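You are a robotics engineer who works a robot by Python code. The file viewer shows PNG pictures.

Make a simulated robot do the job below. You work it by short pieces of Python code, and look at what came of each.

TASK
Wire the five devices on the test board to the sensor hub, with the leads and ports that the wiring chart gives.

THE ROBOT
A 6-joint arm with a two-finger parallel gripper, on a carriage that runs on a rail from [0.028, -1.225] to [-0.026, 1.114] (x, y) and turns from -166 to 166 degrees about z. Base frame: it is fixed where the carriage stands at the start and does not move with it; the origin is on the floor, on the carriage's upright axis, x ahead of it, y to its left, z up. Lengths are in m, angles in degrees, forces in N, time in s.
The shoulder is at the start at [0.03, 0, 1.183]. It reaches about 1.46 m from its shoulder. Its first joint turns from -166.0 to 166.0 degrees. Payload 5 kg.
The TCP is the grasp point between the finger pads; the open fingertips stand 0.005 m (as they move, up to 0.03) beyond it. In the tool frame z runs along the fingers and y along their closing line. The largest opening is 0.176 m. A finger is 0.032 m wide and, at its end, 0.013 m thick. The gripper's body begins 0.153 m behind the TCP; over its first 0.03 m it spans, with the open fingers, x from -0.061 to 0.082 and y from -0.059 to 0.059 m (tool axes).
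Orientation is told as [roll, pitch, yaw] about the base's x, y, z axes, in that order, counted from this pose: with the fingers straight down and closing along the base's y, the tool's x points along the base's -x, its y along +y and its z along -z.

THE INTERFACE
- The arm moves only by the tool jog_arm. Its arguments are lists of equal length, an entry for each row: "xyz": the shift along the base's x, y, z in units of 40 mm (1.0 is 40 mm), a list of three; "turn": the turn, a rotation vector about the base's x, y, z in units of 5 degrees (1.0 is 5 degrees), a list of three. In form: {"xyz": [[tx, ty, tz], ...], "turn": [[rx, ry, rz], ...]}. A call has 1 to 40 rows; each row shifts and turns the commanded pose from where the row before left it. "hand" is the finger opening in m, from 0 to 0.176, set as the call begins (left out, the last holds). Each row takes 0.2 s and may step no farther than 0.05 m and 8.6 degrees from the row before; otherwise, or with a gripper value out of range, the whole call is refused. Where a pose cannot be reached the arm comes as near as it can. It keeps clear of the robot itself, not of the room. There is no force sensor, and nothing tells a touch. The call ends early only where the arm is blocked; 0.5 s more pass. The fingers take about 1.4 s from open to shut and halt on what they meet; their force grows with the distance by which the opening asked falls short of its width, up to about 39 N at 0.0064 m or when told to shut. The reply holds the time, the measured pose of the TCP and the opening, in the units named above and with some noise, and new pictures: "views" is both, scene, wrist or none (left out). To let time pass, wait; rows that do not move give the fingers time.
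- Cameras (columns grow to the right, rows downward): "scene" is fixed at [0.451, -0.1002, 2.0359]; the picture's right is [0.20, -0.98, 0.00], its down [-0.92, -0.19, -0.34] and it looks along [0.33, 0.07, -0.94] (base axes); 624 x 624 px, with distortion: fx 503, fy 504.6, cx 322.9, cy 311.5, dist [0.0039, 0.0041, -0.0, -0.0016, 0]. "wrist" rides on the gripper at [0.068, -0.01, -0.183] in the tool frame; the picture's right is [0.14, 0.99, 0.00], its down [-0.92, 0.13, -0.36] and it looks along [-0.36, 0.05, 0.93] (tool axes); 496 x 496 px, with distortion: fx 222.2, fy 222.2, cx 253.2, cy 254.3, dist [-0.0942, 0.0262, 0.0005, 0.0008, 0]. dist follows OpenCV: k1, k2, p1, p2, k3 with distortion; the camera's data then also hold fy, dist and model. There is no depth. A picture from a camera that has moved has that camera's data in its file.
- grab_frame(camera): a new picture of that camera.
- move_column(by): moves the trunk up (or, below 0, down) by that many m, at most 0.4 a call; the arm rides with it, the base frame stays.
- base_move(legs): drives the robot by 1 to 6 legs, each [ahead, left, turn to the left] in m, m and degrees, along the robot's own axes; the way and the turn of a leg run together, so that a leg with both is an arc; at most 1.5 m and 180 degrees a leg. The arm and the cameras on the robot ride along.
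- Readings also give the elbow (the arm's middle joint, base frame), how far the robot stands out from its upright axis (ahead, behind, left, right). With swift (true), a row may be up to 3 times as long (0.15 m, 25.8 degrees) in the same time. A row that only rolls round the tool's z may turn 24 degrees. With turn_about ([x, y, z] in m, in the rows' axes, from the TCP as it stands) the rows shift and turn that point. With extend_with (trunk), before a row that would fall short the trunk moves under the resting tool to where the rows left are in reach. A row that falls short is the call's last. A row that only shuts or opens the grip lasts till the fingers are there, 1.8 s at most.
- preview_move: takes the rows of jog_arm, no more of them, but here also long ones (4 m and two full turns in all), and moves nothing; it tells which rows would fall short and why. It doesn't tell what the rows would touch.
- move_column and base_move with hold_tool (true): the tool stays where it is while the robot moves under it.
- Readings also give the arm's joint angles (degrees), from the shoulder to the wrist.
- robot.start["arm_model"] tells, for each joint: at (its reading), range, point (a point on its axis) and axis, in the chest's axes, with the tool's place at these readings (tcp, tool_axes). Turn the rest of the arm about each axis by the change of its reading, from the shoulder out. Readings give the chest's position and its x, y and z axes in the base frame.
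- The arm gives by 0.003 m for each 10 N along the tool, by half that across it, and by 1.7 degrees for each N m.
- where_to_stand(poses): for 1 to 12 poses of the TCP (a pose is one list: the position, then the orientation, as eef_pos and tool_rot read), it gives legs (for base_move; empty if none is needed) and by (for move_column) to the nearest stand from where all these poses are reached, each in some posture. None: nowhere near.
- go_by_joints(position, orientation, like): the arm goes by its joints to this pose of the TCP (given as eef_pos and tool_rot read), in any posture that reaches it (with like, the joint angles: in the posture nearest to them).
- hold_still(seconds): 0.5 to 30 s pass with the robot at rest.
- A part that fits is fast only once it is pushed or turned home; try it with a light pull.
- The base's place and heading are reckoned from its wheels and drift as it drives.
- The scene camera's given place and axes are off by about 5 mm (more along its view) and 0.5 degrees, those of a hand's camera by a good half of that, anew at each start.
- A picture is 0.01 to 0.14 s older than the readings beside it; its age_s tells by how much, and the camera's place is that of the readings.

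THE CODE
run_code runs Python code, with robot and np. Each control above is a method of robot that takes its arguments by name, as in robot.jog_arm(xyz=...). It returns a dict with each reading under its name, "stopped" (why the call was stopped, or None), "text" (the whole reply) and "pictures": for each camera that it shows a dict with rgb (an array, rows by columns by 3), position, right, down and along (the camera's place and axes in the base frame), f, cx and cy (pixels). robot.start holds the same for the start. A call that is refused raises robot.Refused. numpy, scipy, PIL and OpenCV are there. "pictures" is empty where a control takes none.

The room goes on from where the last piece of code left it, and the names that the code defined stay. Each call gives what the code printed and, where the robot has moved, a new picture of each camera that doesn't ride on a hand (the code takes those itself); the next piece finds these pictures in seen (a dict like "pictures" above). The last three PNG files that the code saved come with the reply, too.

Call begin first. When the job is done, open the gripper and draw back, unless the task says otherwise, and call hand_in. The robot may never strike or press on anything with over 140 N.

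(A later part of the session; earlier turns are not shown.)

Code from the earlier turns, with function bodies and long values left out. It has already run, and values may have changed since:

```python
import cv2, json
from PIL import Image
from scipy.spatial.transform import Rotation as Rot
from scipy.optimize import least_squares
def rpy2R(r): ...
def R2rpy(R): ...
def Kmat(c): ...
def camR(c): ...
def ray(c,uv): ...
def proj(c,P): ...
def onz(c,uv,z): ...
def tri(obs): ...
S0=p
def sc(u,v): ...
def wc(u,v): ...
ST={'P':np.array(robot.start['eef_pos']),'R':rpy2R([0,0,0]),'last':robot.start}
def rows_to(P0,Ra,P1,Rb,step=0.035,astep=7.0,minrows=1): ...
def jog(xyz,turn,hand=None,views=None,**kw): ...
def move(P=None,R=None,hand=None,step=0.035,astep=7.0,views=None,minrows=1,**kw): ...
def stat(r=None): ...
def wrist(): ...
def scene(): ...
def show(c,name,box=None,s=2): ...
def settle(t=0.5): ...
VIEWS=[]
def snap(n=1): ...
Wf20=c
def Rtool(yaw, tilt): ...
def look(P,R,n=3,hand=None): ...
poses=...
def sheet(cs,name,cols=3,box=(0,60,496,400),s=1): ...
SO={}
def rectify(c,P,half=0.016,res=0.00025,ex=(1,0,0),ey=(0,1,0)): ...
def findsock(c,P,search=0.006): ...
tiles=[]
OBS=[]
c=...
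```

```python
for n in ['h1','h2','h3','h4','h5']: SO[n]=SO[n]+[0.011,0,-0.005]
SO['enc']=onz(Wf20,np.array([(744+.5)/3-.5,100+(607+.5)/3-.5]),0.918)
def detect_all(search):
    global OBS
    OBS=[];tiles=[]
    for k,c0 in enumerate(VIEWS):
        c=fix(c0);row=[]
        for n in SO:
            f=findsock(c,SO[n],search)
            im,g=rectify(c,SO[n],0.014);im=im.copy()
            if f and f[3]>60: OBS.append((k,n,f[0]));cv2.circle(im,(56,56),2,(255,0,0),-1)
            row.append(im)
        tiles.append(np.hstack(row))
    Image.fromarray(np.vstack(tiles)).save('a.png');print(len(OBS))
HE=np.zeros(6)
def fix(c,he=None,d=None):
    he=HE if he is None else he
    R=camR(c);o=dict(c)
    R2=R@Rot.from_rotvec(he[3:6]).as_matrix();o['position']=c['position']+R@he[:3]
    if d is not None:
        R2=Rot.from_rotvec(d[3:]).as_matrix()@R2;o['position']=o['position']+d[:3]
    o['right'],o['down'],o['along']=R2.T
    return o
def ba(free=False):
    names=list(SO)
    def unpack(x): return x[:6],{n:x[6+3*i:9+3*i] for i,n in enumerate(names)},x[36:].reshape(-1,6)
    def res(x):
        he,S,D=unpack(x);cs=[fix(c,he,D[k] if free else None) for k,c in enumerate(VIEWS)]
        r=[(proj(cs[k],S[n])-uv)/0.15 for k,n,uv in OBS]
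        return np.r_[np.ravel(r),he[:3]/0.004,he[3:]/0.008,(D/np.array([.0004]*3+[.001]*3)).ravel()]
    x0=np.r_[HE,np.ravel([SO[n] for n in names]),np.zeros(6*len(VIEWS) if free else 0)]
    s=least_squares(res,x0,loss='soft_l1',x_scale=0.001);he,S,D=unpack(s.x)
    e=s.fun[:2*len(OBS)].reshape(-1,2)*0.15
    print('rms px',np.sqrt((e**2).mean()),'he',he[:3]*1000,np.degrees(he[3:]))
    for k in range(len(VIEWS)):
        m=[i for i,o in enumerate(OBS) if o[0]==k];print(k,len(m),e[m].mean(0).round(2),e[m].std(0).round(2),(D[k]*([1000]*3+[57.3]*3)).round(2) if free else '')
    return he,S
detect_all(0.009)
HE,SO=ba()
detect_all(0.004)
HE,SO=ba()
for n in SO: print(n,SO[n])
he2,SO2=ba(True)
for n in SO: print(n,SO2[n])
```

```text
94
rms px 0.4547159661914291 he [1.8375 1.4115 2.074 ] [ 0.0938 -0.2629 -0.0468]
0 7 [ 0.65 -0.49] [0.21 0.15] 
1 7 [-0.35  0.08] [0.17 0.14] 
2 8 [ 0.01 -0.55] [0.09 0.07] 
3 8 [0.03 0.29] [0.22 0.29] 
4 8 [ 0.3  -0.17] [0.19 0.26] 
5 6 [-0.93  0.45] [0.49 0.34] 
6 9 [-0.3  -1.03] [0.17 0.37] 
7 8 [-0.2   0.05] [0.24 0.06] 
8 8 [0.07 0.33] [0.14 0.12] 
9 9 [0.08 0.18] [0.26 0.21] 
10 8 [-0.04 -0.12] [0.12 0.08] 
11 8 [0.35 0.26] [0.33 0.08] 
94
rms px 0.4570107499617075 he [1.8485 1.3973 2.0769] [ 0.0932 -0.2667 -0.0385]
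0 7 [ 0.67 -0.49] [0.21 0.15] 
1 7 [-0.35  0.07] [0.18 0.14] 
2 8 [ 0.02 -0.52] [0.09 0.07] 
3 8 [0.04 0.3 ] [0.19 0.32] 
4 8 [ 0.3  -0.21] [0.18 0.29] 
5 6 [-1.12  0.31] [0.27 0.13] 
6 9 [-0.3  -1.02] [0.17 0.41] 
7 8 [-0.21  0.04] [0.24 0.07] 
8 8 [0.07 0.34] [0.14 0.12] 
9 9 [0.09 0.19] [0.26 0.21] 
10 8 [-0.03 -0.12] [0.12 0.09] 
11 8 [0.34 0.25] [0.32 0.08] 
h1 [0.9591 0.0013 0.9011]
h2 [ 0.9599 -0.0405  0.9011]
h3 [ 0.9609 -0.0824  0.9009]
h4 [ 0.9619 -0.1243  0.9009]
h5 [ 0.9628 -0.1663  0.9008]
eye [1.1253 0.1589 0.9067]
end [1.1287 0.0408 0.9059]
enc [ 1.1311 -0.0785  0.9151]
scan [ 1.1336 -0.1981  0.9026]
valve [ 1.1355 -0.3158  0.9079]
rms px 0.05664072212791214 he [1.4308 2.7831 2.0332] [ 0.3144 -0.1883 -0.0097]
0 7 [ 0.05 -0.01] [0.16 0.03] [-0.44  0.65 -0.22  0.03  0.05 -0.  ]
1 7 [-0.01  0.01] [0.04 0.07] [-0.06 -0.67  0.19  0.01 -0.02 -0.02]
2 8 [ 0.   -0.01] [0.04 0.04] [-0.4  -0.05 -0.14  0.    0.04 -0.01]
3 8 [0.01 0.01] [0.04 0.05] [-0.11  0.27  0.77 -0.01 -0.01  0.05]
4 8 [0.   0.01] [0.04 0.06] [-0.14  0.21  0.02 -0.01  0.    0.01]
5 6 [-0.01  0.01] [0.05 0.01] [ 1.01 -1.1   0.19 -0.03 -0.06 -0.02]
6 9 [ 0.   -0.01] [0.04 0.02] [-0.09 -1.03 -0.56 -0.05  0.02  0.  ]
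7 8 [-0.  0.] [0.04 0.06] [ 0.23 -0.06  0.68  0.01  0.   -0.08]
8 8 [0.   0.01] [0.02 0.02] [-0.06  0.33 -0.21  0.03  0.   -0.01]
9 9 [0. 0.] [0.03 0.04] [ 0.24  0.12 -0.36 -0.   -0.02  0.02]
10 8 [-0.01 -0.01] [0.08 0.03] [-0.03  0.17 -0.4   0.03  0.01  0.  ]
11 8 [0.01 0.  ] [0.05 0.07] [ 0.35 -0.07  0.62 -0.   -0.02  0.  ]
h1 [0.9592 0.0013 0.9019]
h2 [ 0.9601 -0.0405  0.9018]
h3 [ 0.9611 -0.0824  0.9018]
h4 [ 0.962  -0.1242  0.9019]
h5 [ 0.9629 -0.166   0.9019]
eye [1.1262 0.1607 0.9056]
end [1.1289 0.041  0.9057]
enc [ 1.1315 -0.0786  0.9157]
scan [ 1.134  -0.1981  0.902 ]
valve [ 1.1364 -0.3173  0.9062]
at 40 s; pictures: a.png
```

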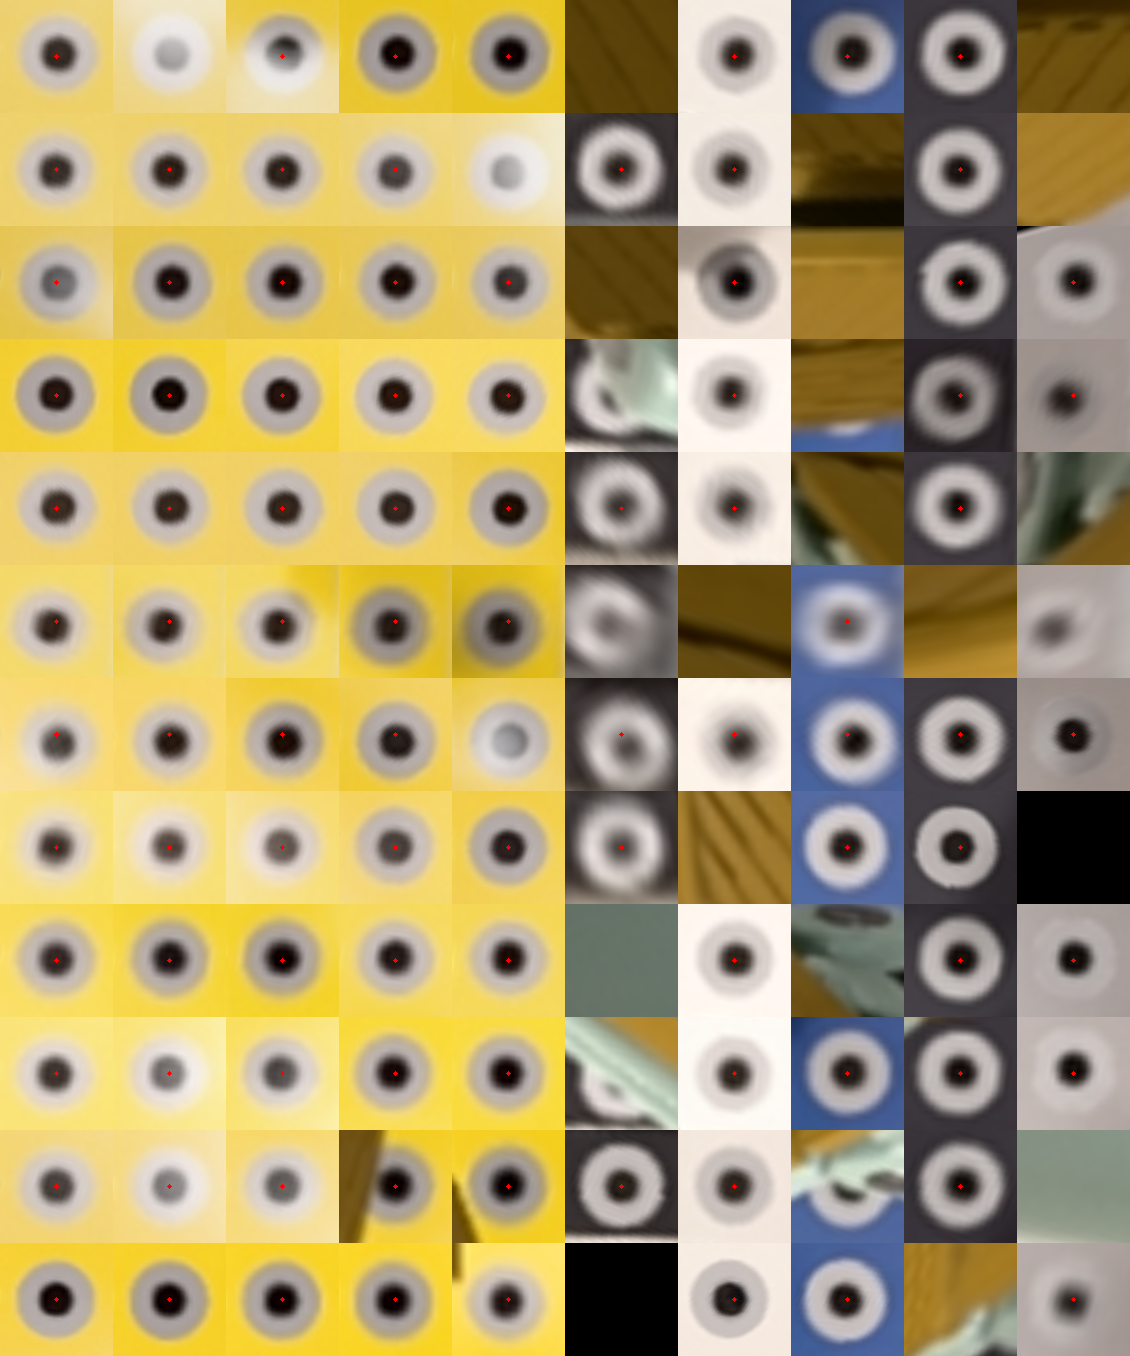

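```python
HE,SO=he2,SO2
# camera in the tool frame
c=VIEWS[0];Rt=rpy2R(c['read']['tool_rot']);Pt=np.array(c['read']['eef_pos'])
Ts=[];Rs=[]
for c in VIEWS:
    Rt=rpy2R(c['read']['tool_rot']);Pt=np.array(c['read']['eef_pos'])
    Ts.append(Rt.T@(c['position']-Pt));Rs.append(Rt.T@camR(c))
print(np.mean(Ts,0),np.std(Ts,0))
CT0=np.mean(Ts,0);CR0=Rot.from_matrix(Rs).mean().as_matrix();print(CR0.T)
def toolcam(c):
    o=dict(c);o['position']=CT0.copy();o['right'],o['down'],o['along']=CR0.T;return fix(o)
def toolpose(c):
    R=camR(c)@CR0.T;return c['position']-R@CT0,R
tc=toolcam(Wf20)
def onplane(c,uv,P,n):
    d=ray(c,uv);return c['position']+d*(np.dot(np.array(P)-c['position'],n)/(d@np.array(n)))
for a in [(733,372),(797,383),(700,470),(843,500)]:
    uv=np.array([(a[0]+.5)/3-.5,100+(a[1]+.5)/3-.5]);print(onplane(tc,uv,[0.016,0,0],[1,0,0]))
PV=[]
move([0.9,-0.25,1.03],Rtool(-90,0))
for P,R in [([0.86,-0.36,0.95],Rtool(-90,-30)),([0.80,-0.38,0.95],Rtool(-90,-45)),([0.80,-0.40,0.95],Rtool(-90,0)),([0.86,-0.37,0.95],Rtool(0,0)),([0.80,-0.37,0.95],Rtool(0,20))]:
    PV.append(look(P,R,hand=0.10))
sheet(PV,'a.png',cols=2,box=(80,60,420,340),s=2.2)
```

```text
[ 0.0685 -0.0087 -0.1822] [0.0009 0.0009 0.0007]
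[[ 0.1385  0.9904  0.0003]
 [-0.923   0.1292 -0.3624]
 [-0.3589  0.0499  0.932 ]]
[ 0.016  -0.0096  0.028 ]
[0.016  0.011  0.0249]
[ 0.016  -0.0124 -0.0588]
[ 0.016   0.0156 -0.0646]
t 44.0 pos [0.8596, -0.3607, 0.951] rot [0.7, 30.3, -89.6] w 0.0998 err mm [-0.4 -0.7  1. ] deg [ 0.3  -0.6   0.05] q [32.6, 58.6, 0.0, 68.1, 26.8, 72.3, 44.6] chest [-0.0005, -0.0002, 1.1835]
t 45.9 pos [0.8014, -0.3809, 0.9501] rot [0.5, 45.3, -90.1] w 0.0998 err mm [ 1.4 -0.9  0.1] deg [ 0.3  -0.35 -0.45] q [38.8, 61.9, 0.0, 67.6, 34.2, 83.7, 37.2] chest [-0.0005, -0.0002, 1.1835]
t 48.5 pos [0.8016, -0.4022, 0.9498] rot [0.5, 0.3, -90.1] w 0.0998 err mm [ 1.6 -2.2 -0.2] deg [ 0.3 -0.5 -0.1] q [27.7, 47.3, 0.0, 88.7, 0.8, 43.7, 61.8] chest [-0.0005, -0.0002, 1.1835]
t 52.3 pos [0.861, -0.3724, 0.9506] rot [0.8, 0.0, 0.1] w 0.0998 err mm [ 1.  -2.4  0.6] deg [0.8 0.  0.1] q [24.3, 50.5, 0.0, 80.9, 0.9, 49.0, -25.0] chest [-0.0005, -0.0002, 1.1835]
t 54.1 pos [0.801, -0.3708, 0.9501] rot [0.4, -19.8, 0.4] w 0.0998 err mm [ 1.  -0.8  0.1] deg [0.38 0.2  0.54] q [29.7, 41.8, 0.0, 105.7, 33.9, 18.3, -61.1] chest [-0.0005, -0.0002, 1.1835]
at 54 s; pictures: scene, a.png
```

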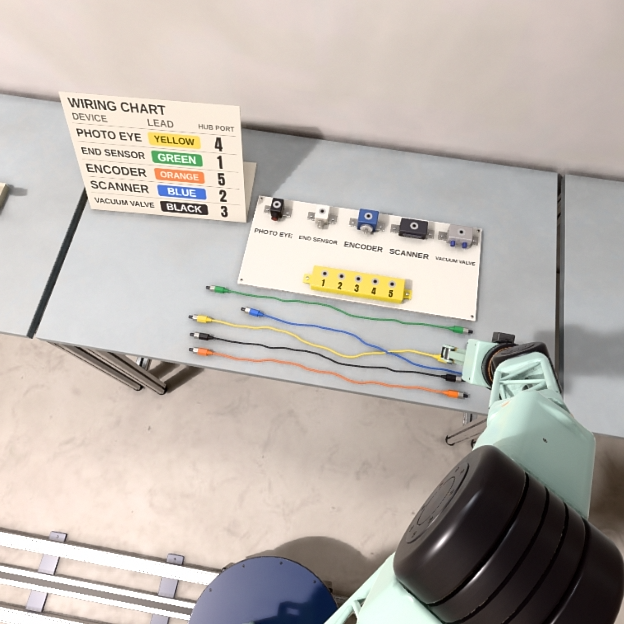

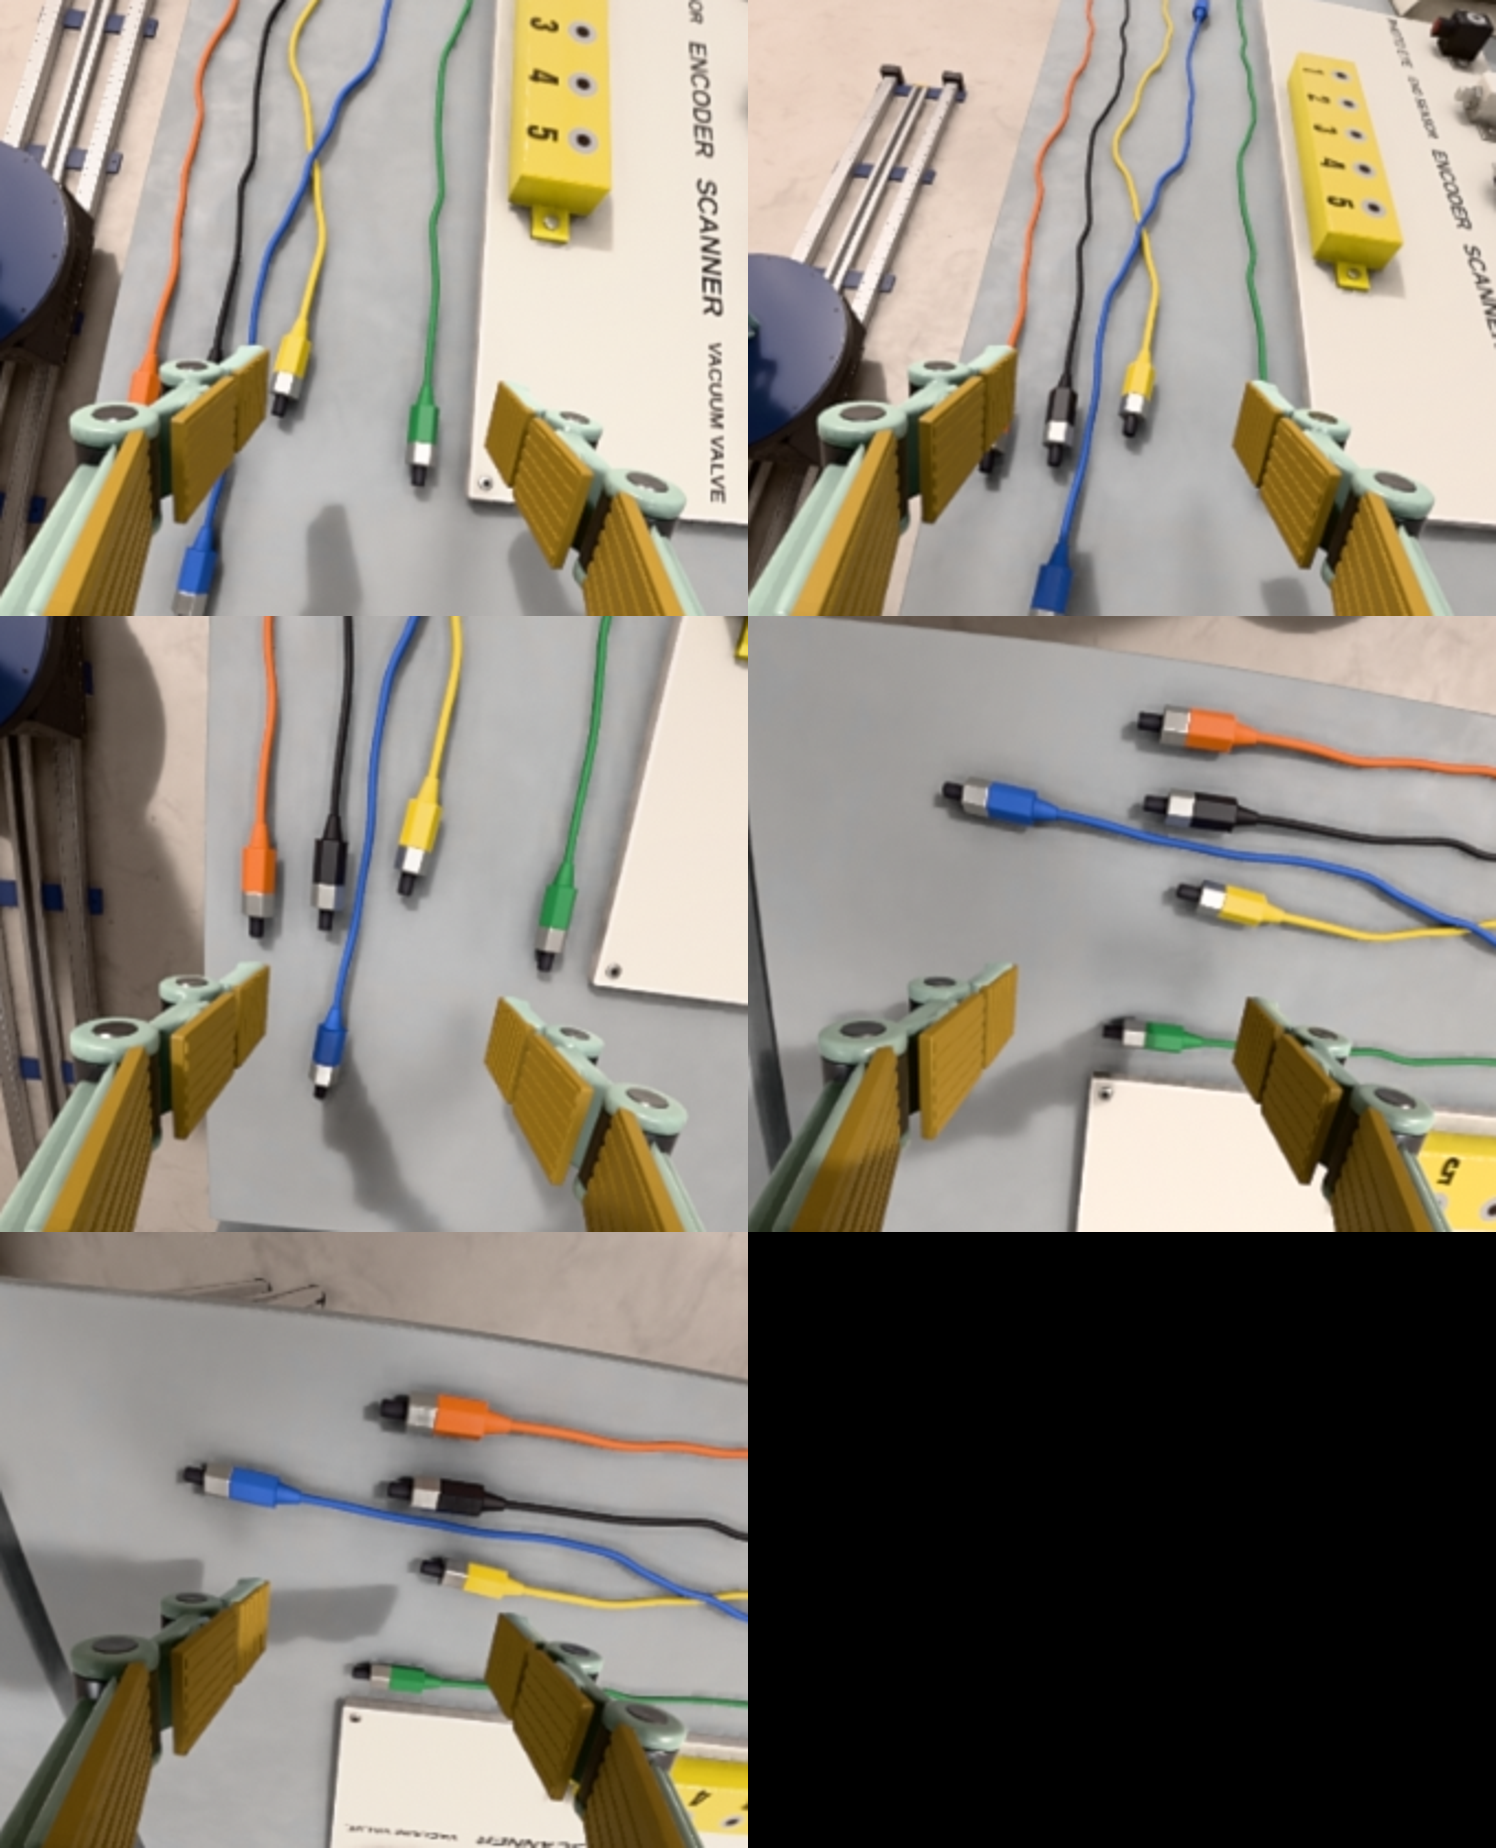

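```python
for c in VIEWS[1:5]+PV[:2]:
    print([ (np.round((P-c['all'][0][0])*1000,2)).tolist() for P,R in c['all']], np.round((toolpose(c)[0]-c['cmdP'])*1000,2), np.round((np.array(c['read']['eef_pos'])-c['cmdP'])*1000,2))
move([0.80,-0.36,0.96],Rtool(-30,0));stat()
for i in range(6):
    settle(0.5);stat();c=wrist();P,R=toolpose(c);print('   cam',np.round((P-ST['P'])*1000,2),Rot.from_matrix(R@ST['R'].T).as_rotvec(degrees=True).round(2),c['age_s'])
```

```text
[[0.0, 0.0, 0.0], [0.0, 0.0, 0.0], [0.0, 0.0, 0.0]] [0.43 1.82 1.72] [0.9 0.8 2.4]
[[0.0, 0.0, 0.0], [0.0, 0.0, 0.0], [0.0, 0.0, 0.0]] [1.17 0.02 0.23] [ 0.9  0.8 -0.8]
[[0.0, 0.0, 0.0], [0.0, 0.0, 0.0], [0.0, 0.0, 0.0]] [ 0.33 -0.32 -0.36] [0.7 0.3 0.2]
[[0.0, 0.0, 0.0], [0.0, 0.0, 0.0], [0.0, 0.0, 0.0]] [ 0.4   1.4  -0.11] [0.1 1.3 0.7]
[[0.0, 0.0, 0.0], [0.0, 0.0, 0.0], [0.0, 0.0, 0.0]] [-1.45 -0.83 -0.01] [-0.4 -0.7  1. ]
[[0.0, 0.0, 0.0], [0.0, 0.0, 0.0], [0.0, 0.0, 0.0]] [ 0.24 -0.23  0.5 ] [ 1.4 -0.9  0.1]
t 55.7 pos [0.8005, -0.3619, 0.961] rot [0.2, 0.2, -30.1] w 0.0998 err mm [ 0.5 -1.9  1. ] deg [ 0.27  0.07 -0.1 ] q [25.2, 45.7, 0.0, 90.9, 0.3, 43.7, 4.6] chest [-0.0006, 0.0, 1.1835]
t 56.2 pos [0.8006, -0.362, 0.9606] rot [0.1, 0.1, -29.9] w 0.0998 err mm [ 0.6 -2.   0.6] deg [0.14 0.04 0.1 ] q [25.2, 45.7, 0.0, 90.9, 0.3, 43.6, 4.5] chest [-0.0005, -0.0002, 1.1835]
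   cam [-0.39 -0.61  1.34] [0.29 0.06 0.12] 0.037
t 56.7 pos [0.8007, -0.362, 0.9606] rot [0.1, 0.1, -29.9] w 0.0998 err mm [ 0.7 -2.   0.6] deg [0.14 0.04 0.1 ] q [25.2, 45.7, 0.0, 91.0, 0.3, 43.5, 4.5] chest [-0.0005, -0.0002, 1.1835]
   cam [-0.42 -0.69  1.36] [0.29 0.04 0.14] 0.013
t 57.2 pos [0.8007, -0.362, 0.9606] rot [0.1, 0.1, -29.9] w 0.0998 err mm [ 0.7 -2.   0.6] deg [0.14 0.04 0.1 ] q [25.2, 45.7, 0.0, 91.0, 0.3, 43.5, 4.5] chest [-0.0005, -0.0002, 1.1835]
   cam [-0.42 -0.69  1.36] [0.29 0.04 0.14] 0.021
t 57.7 pos [0.8007, -0.362, 0.9606] rot [0.1, 0.1, -29.9] w 0.0998 err mm [ 0.7 -2.   0.6] deg [0.14 0.04 0.1 ] q [25.2, 45.7, 0.0, 91.0, 0.3, 43.5, 4.5] chest [-0.0005, -0.0002, 1.1835]
   cam [-0.41 -0.68  1.36] [0.29 0.04 0.14] 0.03
t 58.2 pos [0.8007, -0.362, 0.9606] rot [0.1, 0.1, -29.9] w 0.0998 err mm [ 0.7 -2.   0.6] deg [0.14 0.04 0.1 ] q [25.2, 45.7, 0.0, 91.0, 0.3, 43.5, 4.5] chest [-0.0005, -0.0002, 1.1835]
   cam [-0.41 -0.68  1.36] [0.29 0.04 0.14] 0.039
t 58.7 pos [0.8007, -0.362, 0.9606] rot [0.1, 0.1, -29.9] w 0.0998 err mm [ 0.7 -2.   0.6] deg [0.14 0.04 0.1 ] q [25.2, 45.7, 0.0, 91.0, 0.3, 43.5, 4.5] chest [-0.0005, -0.0002, 1.1835]
   cam [-0.41 -0.68  1.36] [0.29 0.04 0.14] 0.014
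at 59 s; pictures: scene
```

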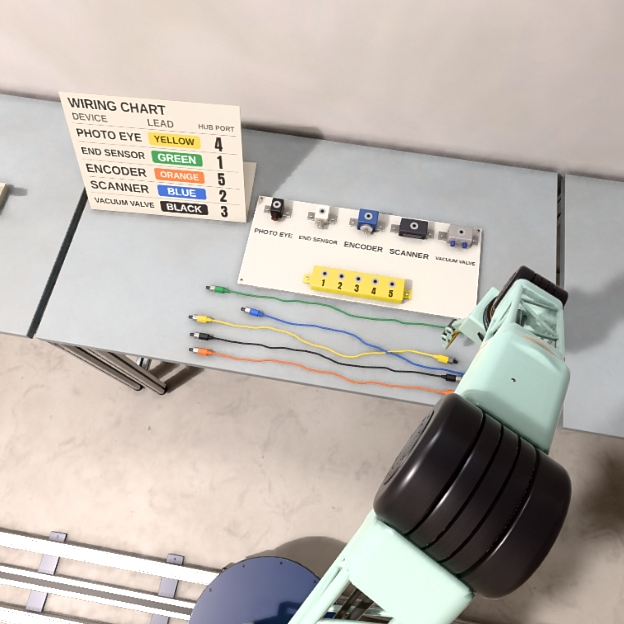

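```python
import copy
def withpose(c,P,R):
    o=dict(c);o['position']=P+R@CT0;o['right'],o['down'],o['along']=(R@CR0).T;return o
V0=VIEWS
for nm,f in [('cmd',lambda c:withpose(c,c['cmdP'],c['cmdR'])),('read',lambda c:withpose(c,np.array(c['read']['eef_pos']),rpy2R(c['read']['tool_rot'])))]:
    VIEWS=[f(c) for c in V0];print(nm);a,b=ba();
    for n in b: print(n,b[n])
VIEWS=V0
```

```text
cmd
rms px 0.43795604148862277 he [-0.4486  1.7829  0.5394] [0.1316 0.2769 0.0897]
0 7 [ 0.03 -0.36] [0.22 0.18] 
1 7 [0.27 0.19] [0.31 0.2 ] 
2 8 [0.09 0.64] [0.07 0.2 ] 
3 8 [ 0.11 -0.02] [0.29 0.19] 
4 8 [-0.05 -0.12] [0.49 0.13] 
5 6 [-0.61  0.5 ] [0.12 0.21] 
6 9 [0.3  0.19] [0.18 0.17] 
7 8 [-0.55 -0.29] [0.37 0.22] 
8 8 [ 0.08 -0.07] [0.13 0.32] 
9 9 [-0.11 -0.4 ] [0.15 0.11] 
10 8 [-0.29  0.7 ] [0.16 0.35] 
11 8 [ 0.52 -0.29] [0.54 0.46] 
h1 [0.9582 0.0015 0.9011]
h2 [ 0.9591 -0.0405  0.9009]
h3 [ 0.9601 -0.0827  0.9008]
h4 [ 0.9611 -0.1247  0.9009]
h5 [ 0.962  -0.1665  0.9011]
eye [1.1254 0.1608 0.907 ]
end [1.1281 0.0409 0.9068]
enc [ 1.1311 -0.0788  0.9156]
scan [ 1.1338 -0.1987  0.9015]
valve [ 1.137  -0.3191  0.905 ]
read
rms px 0.36930448726258547 he [1.9245 3.2714 1.2753] [ 0.3361 -0.4198 -0.0368]
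0 7 [0.42 0.11] [0.27 0.09] 
1 7 [-0.13 -0.22] [0.17 0.15] 
2 8 [-0.33 -0.17] [0.28 0.04] 
3 8 [-0.34 -0.03] [0.25 0.08] 
4 8 [-0.64  0.01] [0.38 0.12] 
5 6 [ 0.57 -0.44] [0.08 0.08] 
6 9 [ 0.31 -0.04] [0.27 0.08] 
7 8 [-0.03  0.41] [0.25 0.16] 
8 8 [-0.23  0.52] [0.07 0.23] 
9 9 [ 0.08 -0.4 ] [0.26 0.16] 
10 8 [0.43 0.17] [0.24 0.16] 
11 8 [0.18 0.1 ] [0.06 0.15] 
h1 [0.9596 0.0009 0.902 ]
h2 [ 0.9605 -0.0409  0.9018]
h3 [ 0.9614 -0.083   0.9019]
h4 [ 0.9623 -0.125   0.902 ]
h5 [ 0.9631 -0.1672  0.9018]
eye [1.1275 0.1617 0.9048]
end [1.1295 0.0406 0.9059]
enc [ 1.1326 -0.0797  0.9154]
scan [ 1.1351 -0.1997  0.9015]
valve [ 1.1376 -0.3199  0.9057]
at 59 s; pictures: none, as the robot has not moved
```

```python
def avgpose(c,usecmd=True):
    Ps=[toolpose(c)[0],np.array(c['read']['eef_pos'])];Rs=[toolpose(c)[1],rpy2R(c['read']['tool_rot'])]
    if usecmd: Ps.append(c['cmdP']);Rs.append(c['cmdR'])
    return np.mean(Ps,0),Rot.from_matrix(Rs).mean().as_matrix()
def avgcam(c,usecmd=True): return withpose(c,*avgpose(c,usecmd))
VIEWS=[avgcam(c) for c in V0]
a,b=ba();HE,SO=ba(True)
for n in SO: print(n,SO[n],b[n])
def cam(c,usecmd=True): return fix(avgcam(c,usecmd))
def pv(k,u,v):
    u-=748*(k%2);v-=616*(k//2);return np.array([80+(u+.5)/2.2-.5,60+(v+.5)/2.2-.5])
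PC=[cam(c) for c in PV]
print('black tip',tri([(PC[1],pv(1,1055,460)),(PC[2],pv(2,326,926)),(PC[3],pv(3,1146,804)),(PC[4],pv(4,390,1489))]))
print('black tail',tri([(PC[1],pv(1,1068,375)),(PC[2],pv(2,335,816)),(PC[3],pv(3,1258,817)),(PC[4],pv(4,503,1503))]))
print('screw',tri([(PC[0],pv(0,486,483)),(PC[2],pv(2,614,971)),(PC[3],pv(3,1105,1093)),(PC[4],pv(4,355,1718))]))
ims=[rectify(c,np.array([0.755,-0.34,0.876]),0.06,0.0002)[0] for c in [PC[1],PC[2],PC[3],PC[4]]]
Image.fromarray(np.vstack([np.hstack(ims[:2]),np.hstack(ims[2:])])).save('a.png')
```

```text
rms px 0.23141714735104893 he [1.085  2.2791 1.3826] [ 0.2188 -0.1263 -0.018 ]
0 7 [ 0.41 -0.2 ] [0.26 0.08] 
1 7 [-0.04  0.09] [0.14 0.1 ] 
2 8 [-0.04 -0.03] [0.07 0.07] 
3 8 [0.   0.05] [0.12 0.15] 
4 8 [-0.07 -0.05] [0.11 0.07] 
5 6 [-0.32  0.17] [0.11 0.1 ] 
6 9 [ 0.12 -0.24] [0.09 0.09] 
7 8 [-0.29  0.11] [0.26 0.07] 
8 8 [-0.06  0.32] [0.05 0.21] 
9 9 [ 0.02 -0.14] [0.1  0.06] 
10 8 [0.03 0.25] [0.14 0.16] 
11 8 [0.38 0.01] [0.26 0.07] 
rms px 0.06484738097655038 he [0.7825 3.1448 1.3295] [ 0.3604 -0.0715  0.0039]
0 7 [ 0.05 -0.  ] [0.18 0.04] [-0.39  0.38  0.1   0.01  0.02 -0.01]
1 7 [-0.  0.] [0.05 0.06] [-0.08 -0.33  0.1  -0.01 -0.02  0.01]
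2 8 [ 0. -0.] [0.03 0.03] [-0.08 -0.02 -0.02 -0.01  0.01  0.01]
3 8 [0. 0.] [0.04 0.05] [-0.22  0.25  0.35 -0.02  0.    0.01]
4 8 [0.   0.01] [0.07 0.08] [ 0.1   0.29 -0.57 -0.06 -0.01 -0.02]
5 6 [-0.  0.] [0.06 0.02] [ 0.34 -0.34  0.03 -0.01 -0.01 -0.01]
6 9 [ 0.01 -0.  ] [0.08 0.06] [-0.06 -0.3  -0.43  0.03  0.03  0.01]
7 8 [0.01 0.  ] [0.07 0.04] [ 0.3   0.07  0.3  -0.   -0.01  0.  ]
8 8 [-0.    0.01] [0.02 0.03] [-0.02  0.34 -0.    0.02  0.   -0.05]
9 9 [-0. -0.] [0.04 0.04] [-0.12 -0.01  0.01 -0.    0.03 -0.02]
10 8 [-0.01  0.  ] [0.08 0.04] [ 0.08 -0.28 -0.53 -0.01 -0.   -0.01]
11 8 [0.01 0.  ] [0.09 0.06] [ 0.17 -0.03  0.27  0.02 -0.01  0.08]
h1 [0.9589 0.0013 0.9016] [0.9589 0.0012 0.9015]
h2 [ 0.9598 -0.0407  0.9015] [ 0.9598 -0.0406  0.9013]
h3 [ 0.9608 -0.0827  0.9015] [ 0.9608 -0.0826  0.9013]
h4 [ 0.9617 -0.1246  0.9016] [ 0.9618 -0.1245  0.9013]
h5 [ 0.9627 -0.1666  0.9016] [ 0.9627 -0.1666  0.9011]
eye [1.1263 0.1609 0.9055] [1.1261 0.1607 0.906 ]
end [1.1291 0.0411 0.9054] [1.1288 0.0407 0.9061]
enc [ 1.1317 -0.0788  0.9154] [ 1.1318 -0.0789  0.9153]
scan [ 1.1342 -0.1988  0.9015] [ 1.1342 -0.1988  0.9017]
valve [ 1.1368 -0.3185  0.9058] [ 1.1368 -0.3183  0.9061]
black tip (array([ 0.7676, -0.3731,  0.8678]), [array([-0.3,  1.1]), array([-0.7,  0.1]), array([0.7, 0.2]), array([0.6, 1. ])])
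black tail (array([ 0.766 , -0.3172,  0.8666]), [array([-0.7,  0.5]), array([-0.9, -0.6]), array([-0.5,  1. ]), array([0.3, 0.8])])
screw (array([ 0.9275, -0.3742,  0.8715]), [array([-0.1,  0.3]), array([-0.6,  0. ]), array([0.2, 0.6]), array([0.1, 0. ])])
at 59 s; pictures: a.png
```

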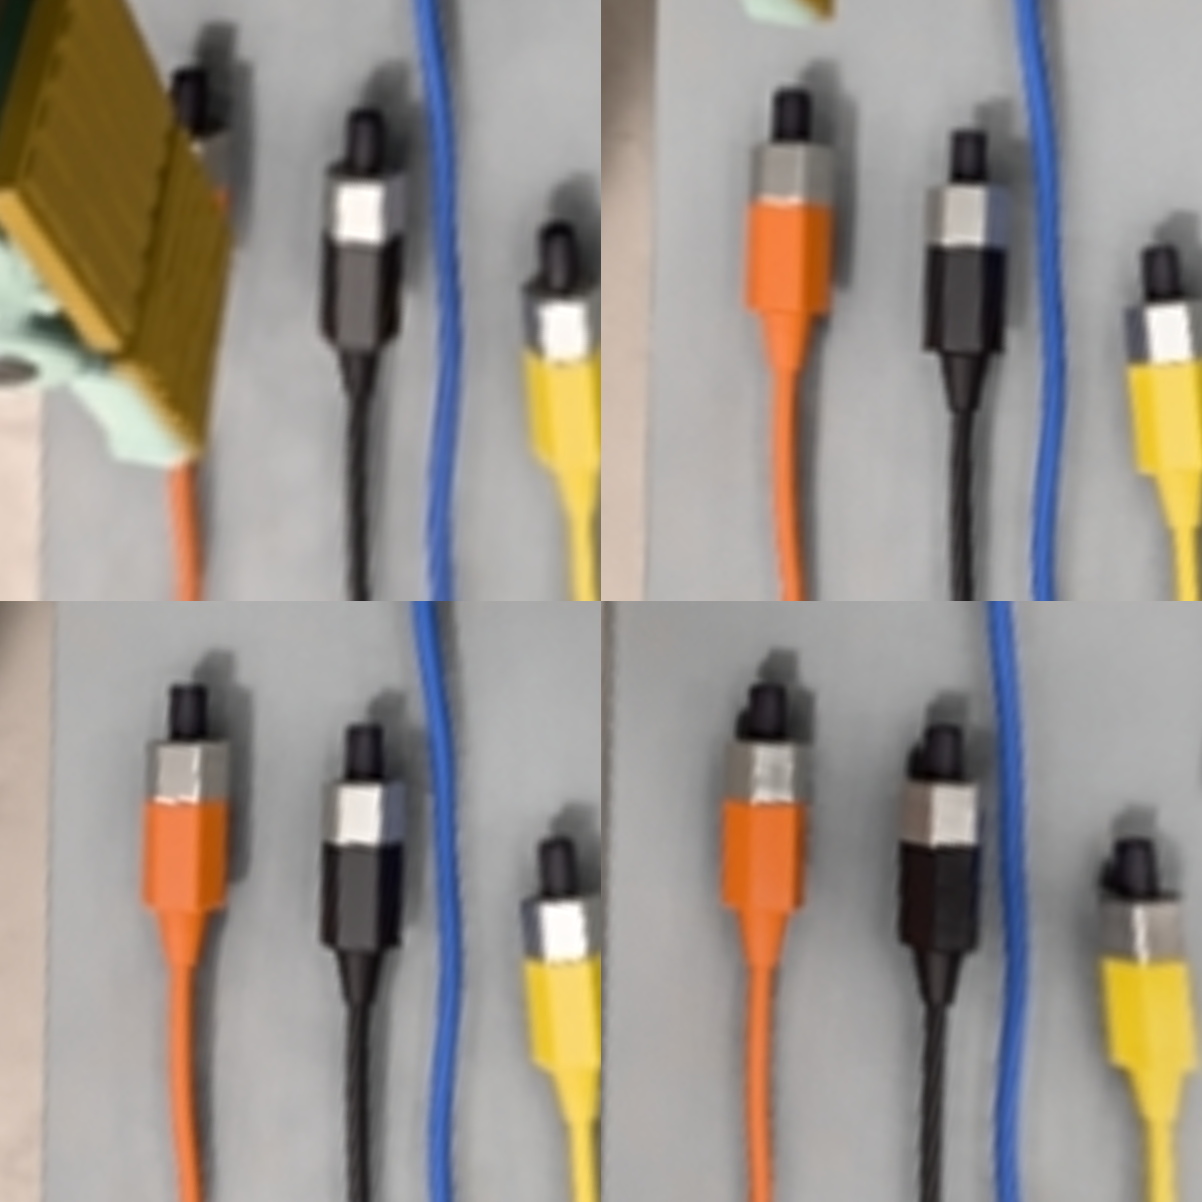

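```python
move([0.86,-0.40,0.97],Rtool(-90,0),hand=0.016)
move([0.86,-0.41,0.93],Rtool(-90,45));settle();stat()
c=snap(2);show(c,'a.png',(100,100,400,400),3)
move([0.86,-0.41,0.900],step=0.01);settle();stat()
TT=[]
for z in [0.900,0.898,0.896,0.894,0.893,0.892,0.891,0.890]:
    move([0.86,-0.41,z]);settle();c=snap(2);TT.append(c)
    e=ST['last']['eef_pos'][2]-z
    print(z,np.round((np.array(ST['last']['eef_pos'])-ST['P'])*1000,1),np.round((toolpose(c)[0]-ST['P'])*1000,2),ST['last']['tool_rot'],ST['last']['width'])
    if len(TT)==1:e0=e
    if e-e0>0.0016: break
move([0.86,-0.41,0.91])
show(TT[-1],'b.png',(170,170,340,340),6)
```

```text
t 63.3 pos [0.8608, -0.4105, 0.9316] rot [0.5, -44.8, -90.0] w 0.016 err mm [ 0.8 -0.5  1.6] deg [ 0.2  -0.35  0.35] q [12.0, 53.5, 0.0, 92.9, -68.9, 47.4, 133.2] chest [-0.0006, -0.0002, 1.1835]
t 64.7 pos [0.8621, -0.4104, 0.9009] rot [0.5, -44.8, -90.0] w 0.016 err mm [ 2.1 -0.4  0.9] deg [ 0.2  -0.35  0.35] q [12.0, 55.5, 0.0, 92.7, -70.6, 46.8, 135.6] chest [-0.0005, -0.0002, 1.1835]
0.9 [ 2.1 -0.4  0.9] [-1.3   0.71 -0.07] [0.5, -44.8, -90.0] 0.016
0.898 [ 1.1 -1.4  0.8] [0.33 0.44 1.27] [0.4, -44.8, -90.0] 0.016
0.896 [ 1.5 -0.5  1. ] [-0.55  0.41  1.52] [0.4, -44.8, -90.0] 0.016
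0.894 [ 0.8 -0.2  0.2] [-0.22  1.38  1.38] [0.4, -44.8, -90.0] 0.016
0.893 [ 0.2 -0.5  1.2] [-0.61  0.57  1.61] [0.4, -44.8, -90.0] 0.016
0.892 [ 2.1 -0.2  0.5] [-0.41  0.84  0.18] [0.5, -44.8, -90.0] 0.016
0.891 [1.6 0.3 1.5] [-0.27  0.89  0.8 ] [0.5, -44.8, -90.0] 0.016
0.89 [1.3 0.  1.1] [-0.3   0.59  1.18] [0.4, -44.8, -90.0] 0.016
at 73 s; pictures: scene, a.png, b.png
```

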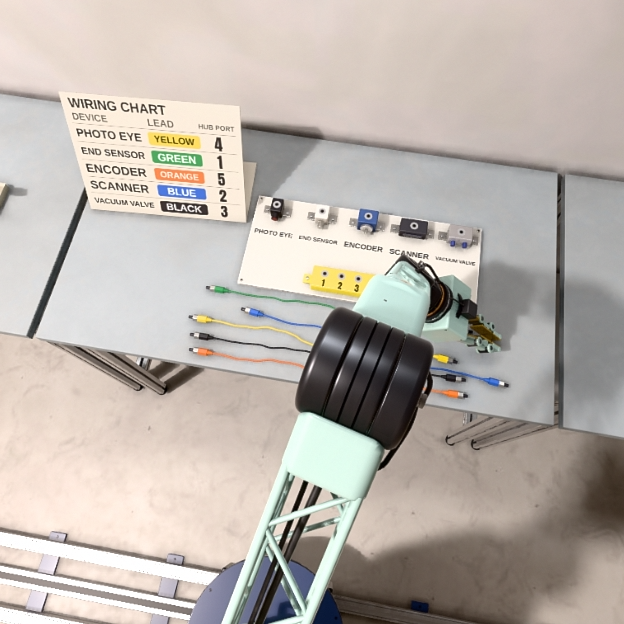

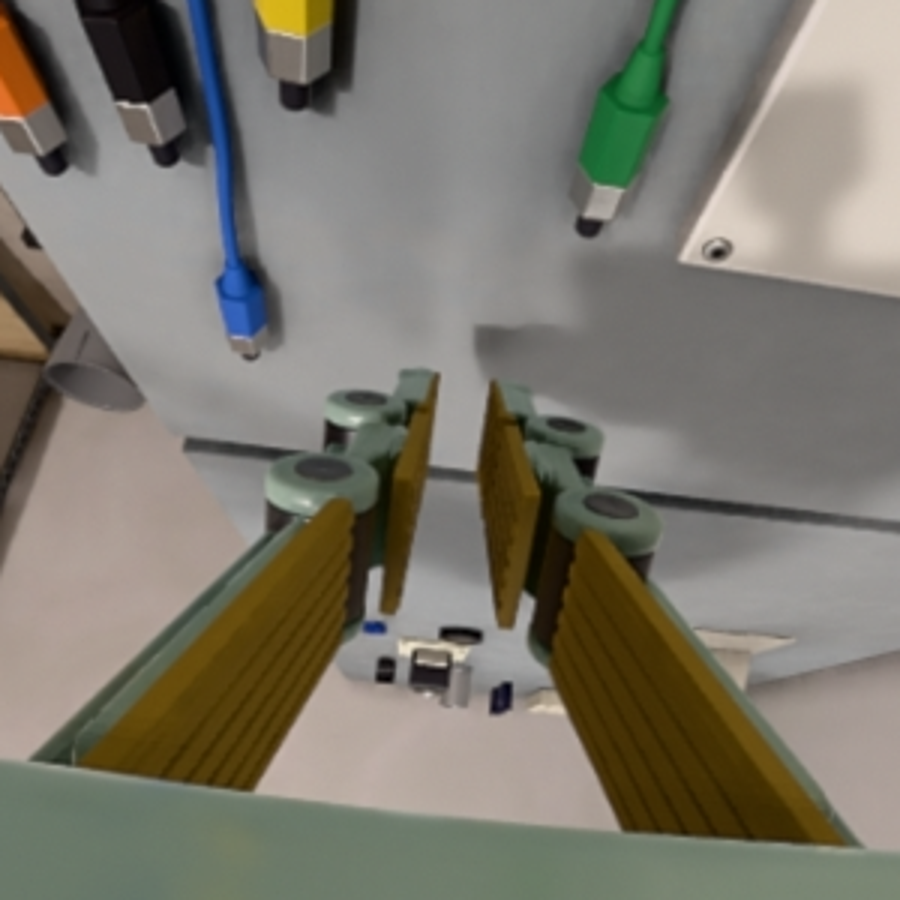

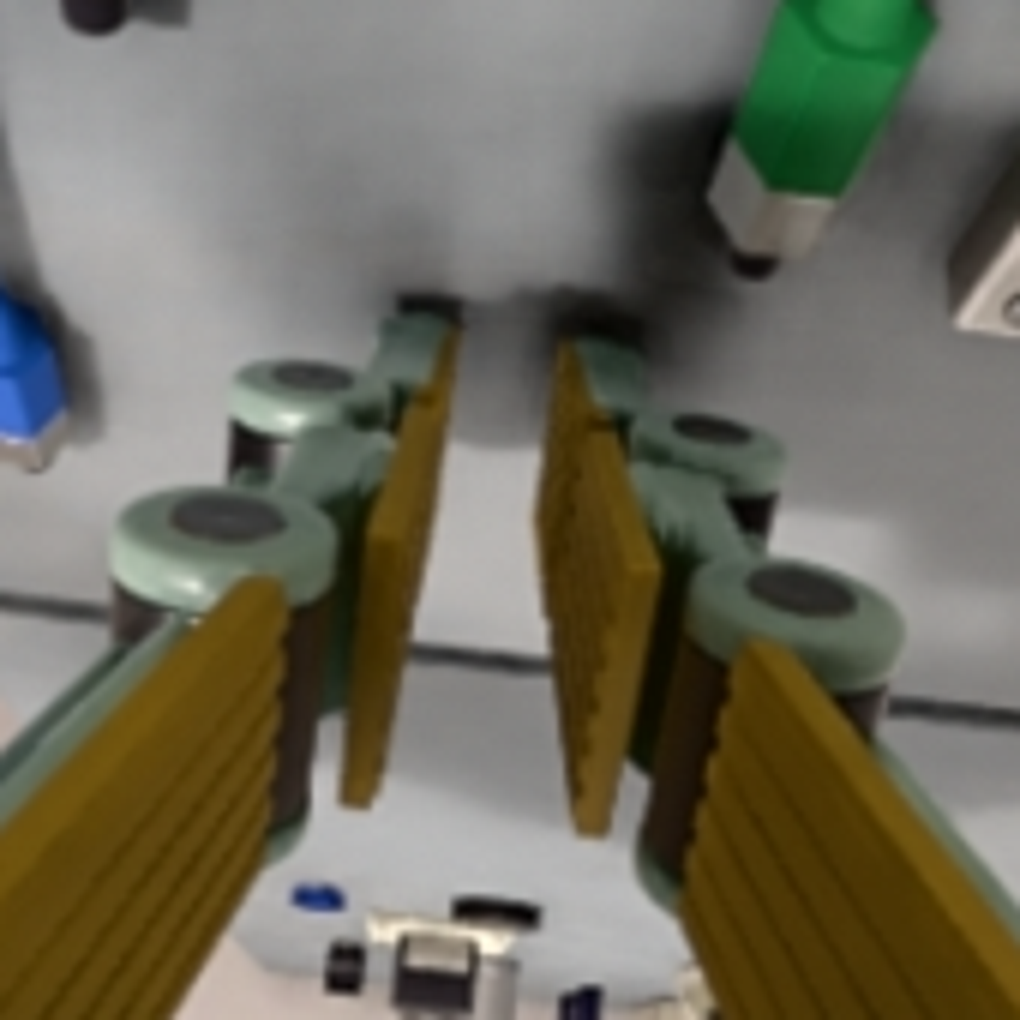

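```python
def track(c0,c1,uv,h=9):
    g0=cv2.cvtColor(c0['rgb'],cv2.COLOR_RGB2GRAY);g1=cv2.cvtColor(c1['rgb'],cv2.COLOR_RGB2GRAY)
    p1,st,er=cv2.calcOpticalFlowPyrLK(g0,g1,np.array(uv,np.float32).reshape(-1,1,2),None,winSize=(2*h+1,2*h+1),maxLevel=1,criteria=(3,50,0.001))
    return p1.reshape(-1,2)
move([0.86,-0.41,0.893],step=0.01)
T2=[]
for z in [0.891,0.890,0.889,0.888,0.887,0.886,0.885]:
    move([0.86,-0.41,z]);settle();c=snap(2);T2.append(c)
    if len(T2)==1: uv=proj(cam(c),np.array([[0.9275,-0.3742,0.8715],[0.7845,-0.435,0.872]]));q=uv
    else: q2=track(T2[-2],c,q);d=q2-q;q=q2
    print(z,np.round((np.array(ST['last']['eef_pos'])-ST['P'])*1000,1),np.round((toolpose(c)[0]-ST['P'])*1000,2),ST['last']['tool_rot'],ST['last']['width'],d.round(2).tolist() if len(T2)>1 else q)
    if len(T2)>1 and d[0,1]<0.5: break
move([0.86,-0.41,0.91])
sheet(T2,'b.png',cols=3,box=(215,200,295,260),s=6)
```

```text
0.891 [ 0.2 -1.7  1. ] [0.93 0.54 1.72] [0.5, -44.8, -90.0] 0.016 [[342.6809 218.7394]
 [176.2913 233.0286]]
0.89 [ 1.7 -0.1  0.4] [0.69 0.13 1.9 ] [0.4, -44.8, -90.0] 0.016 [[0.25, 0.93], [-0.04, 1.03]]
0.889 [ 1.6 -0.1  1.2] [0.64 0.13 2.81] [0.4, -44.8, -89.9] 0.016 [[0.05000000074505806, 0.2199999988079071], [-0.009999999776482582, 0.029999999329447746]]
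at 77 s; pictures: scene, b.png
```

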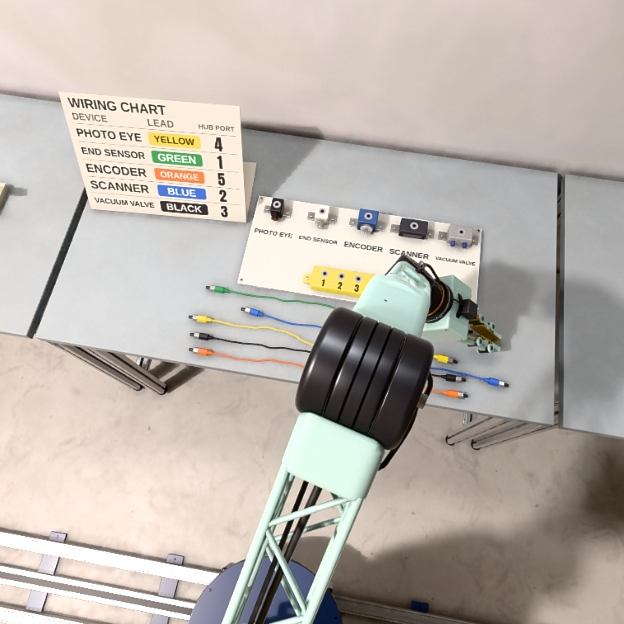

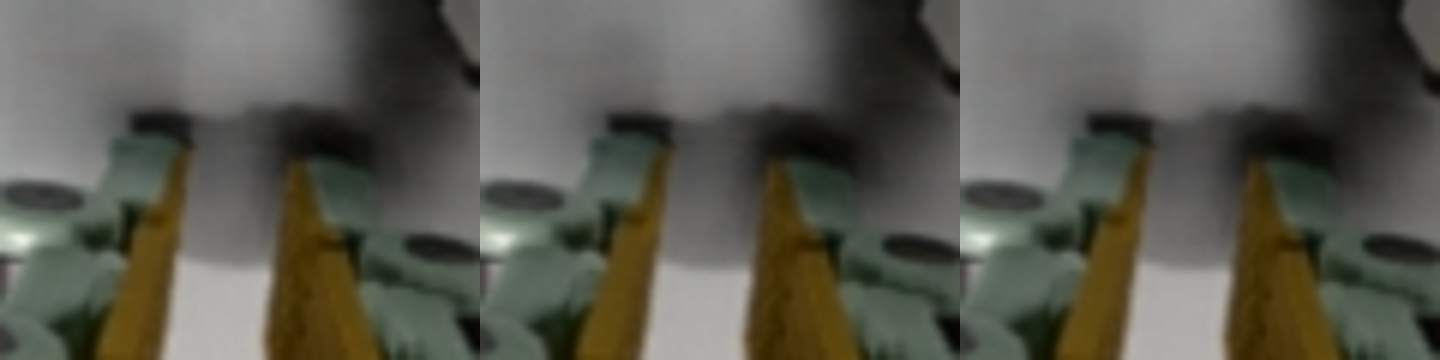

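```python
RC=0.0083;ZT=0.860;ZA=0.8675
def frame(a,up=(0,0,1)):
    a=np.array(a,float);a/=np.linalg.norm(a);u=np.array(up,float);u=u-a*(u@a);u/=np.linalg.norm(u);return a,np.cross(u,a),u
def plug_lines(N,a,up=(0,0,1),roll=0,campos=None):
    # N: centre of the nut's front face; a: toward the tip; roll 0: a flat faces 'up'
    a,v,u=frame(a,up);L=[]
    ang=np.radians(np.arange(7)*60+roll);hx=RC*(np.cos(ang)[:,None]*v+np.sin(ang)[:,None]*u)
    vis=[True]*6
    if campos is not None: vis=[(hx[i]+hx[i+1])@(campos-(N-0.017*a+(hx[i]+hx[i+1])/2))>0 for i in range(6)]
    for i in range(6):
        if vis[i]:
            for s in (0,-0.012,-0.034): L.append(np.array([N+s*a+hx[i],N+s*a+hx[i+1]]))
        if vis[i] or vis[i-1]: L.append(np.array([N+hx[i],N-0.034*a+hx[i]]))
    t=np.radians(np.arange(0,361,20));ci=np.cos(t)[:,None]*v+np.sin(t)[:,None]*u
    for s,r in ((0.012,0.00375),(-0.034,0.0045),(-0.046,0.0027)): L.append(N+s*a+r*ci)
    return L
def overlay(c,L,ctr,half=40,s=8,col=(255,0,255),L2=()):
    u0,v0=np.round(proj(c,ctr)).astype(int)-half
    im=np.array(Image.fromarray(c['rgb']).crop((u0,v0,u0+2*half,v0+2*half)).resize((2*half*s,2*half*s),Image.BICUBIC))
    for LL,cc in((L,col),(L2,(0,255,255))):
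        for l in LL:
            q=(proj(c,l)-[u0,v0]+.5)*s-.5
            cv2.polylines(im,[np.round(q*16).astype(np.int32)],False,cc,1,cv2.LINE_AA,4)
    return im
def grid(ims,name,cols=2):
    while len(ims)%cols: ims=ims+[np.zeros_like(ims[0])]
    Image.fromarray(np.vstack([np.hstack(ims[i:i+cols]) for i in range(0,len(ims),cols)])).save(name)
def rectgrid(c,ctr,half=0.04,res=0.000125,tick=0.01):
    # top view: picture right = -y, picture up = +x
    im,g=rectify(c,np.array(ctr),half,res,ex=(0,-1,0),ey=(-1,0,0));im=im.copy()
    for x in np.arange(np.ceil((ctr[0]-half)/tick),np.floor((ctr[0]+half)/tick)+1)*tick:
        r=int(round((ctr[0]-x+half)/res));cv2.putText(im,'%.2f'%x,(2,r+4),0,0.4,(255,0,0),1)
        for y in np.arange(np.ceil((ctr[1]-half)/tick),np.floor((ctr[1]+half)/tick)+1)*tick:
            q=int(round((ctr[1]-y+half)/res));cv2.drawMarker(im,(q,r),(255,0,0),0,5)
    for y in np.arange(np.ceil((ctr[1]-half)/tick),np.floor((ctr[1]+half)/tick)+1)*tick:
        q=int(round((ctr[1]-y+half)/res));cv2.putText(im,'%.2f'%y,(q-18,12),0,0.4,(255,0,0),1)
    return im
def hd(deg): return np.array([np.cos(np.radians(deg)),np.sin(np.radians(deg)),0])
grid([rectgrid(c,[0.89,-0.345,0.875]) for c in [PC[0],PC[2],PC[3],cam(TT[0])]],'a.png')
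```

```text
at 77 s; pictures: a.png
```

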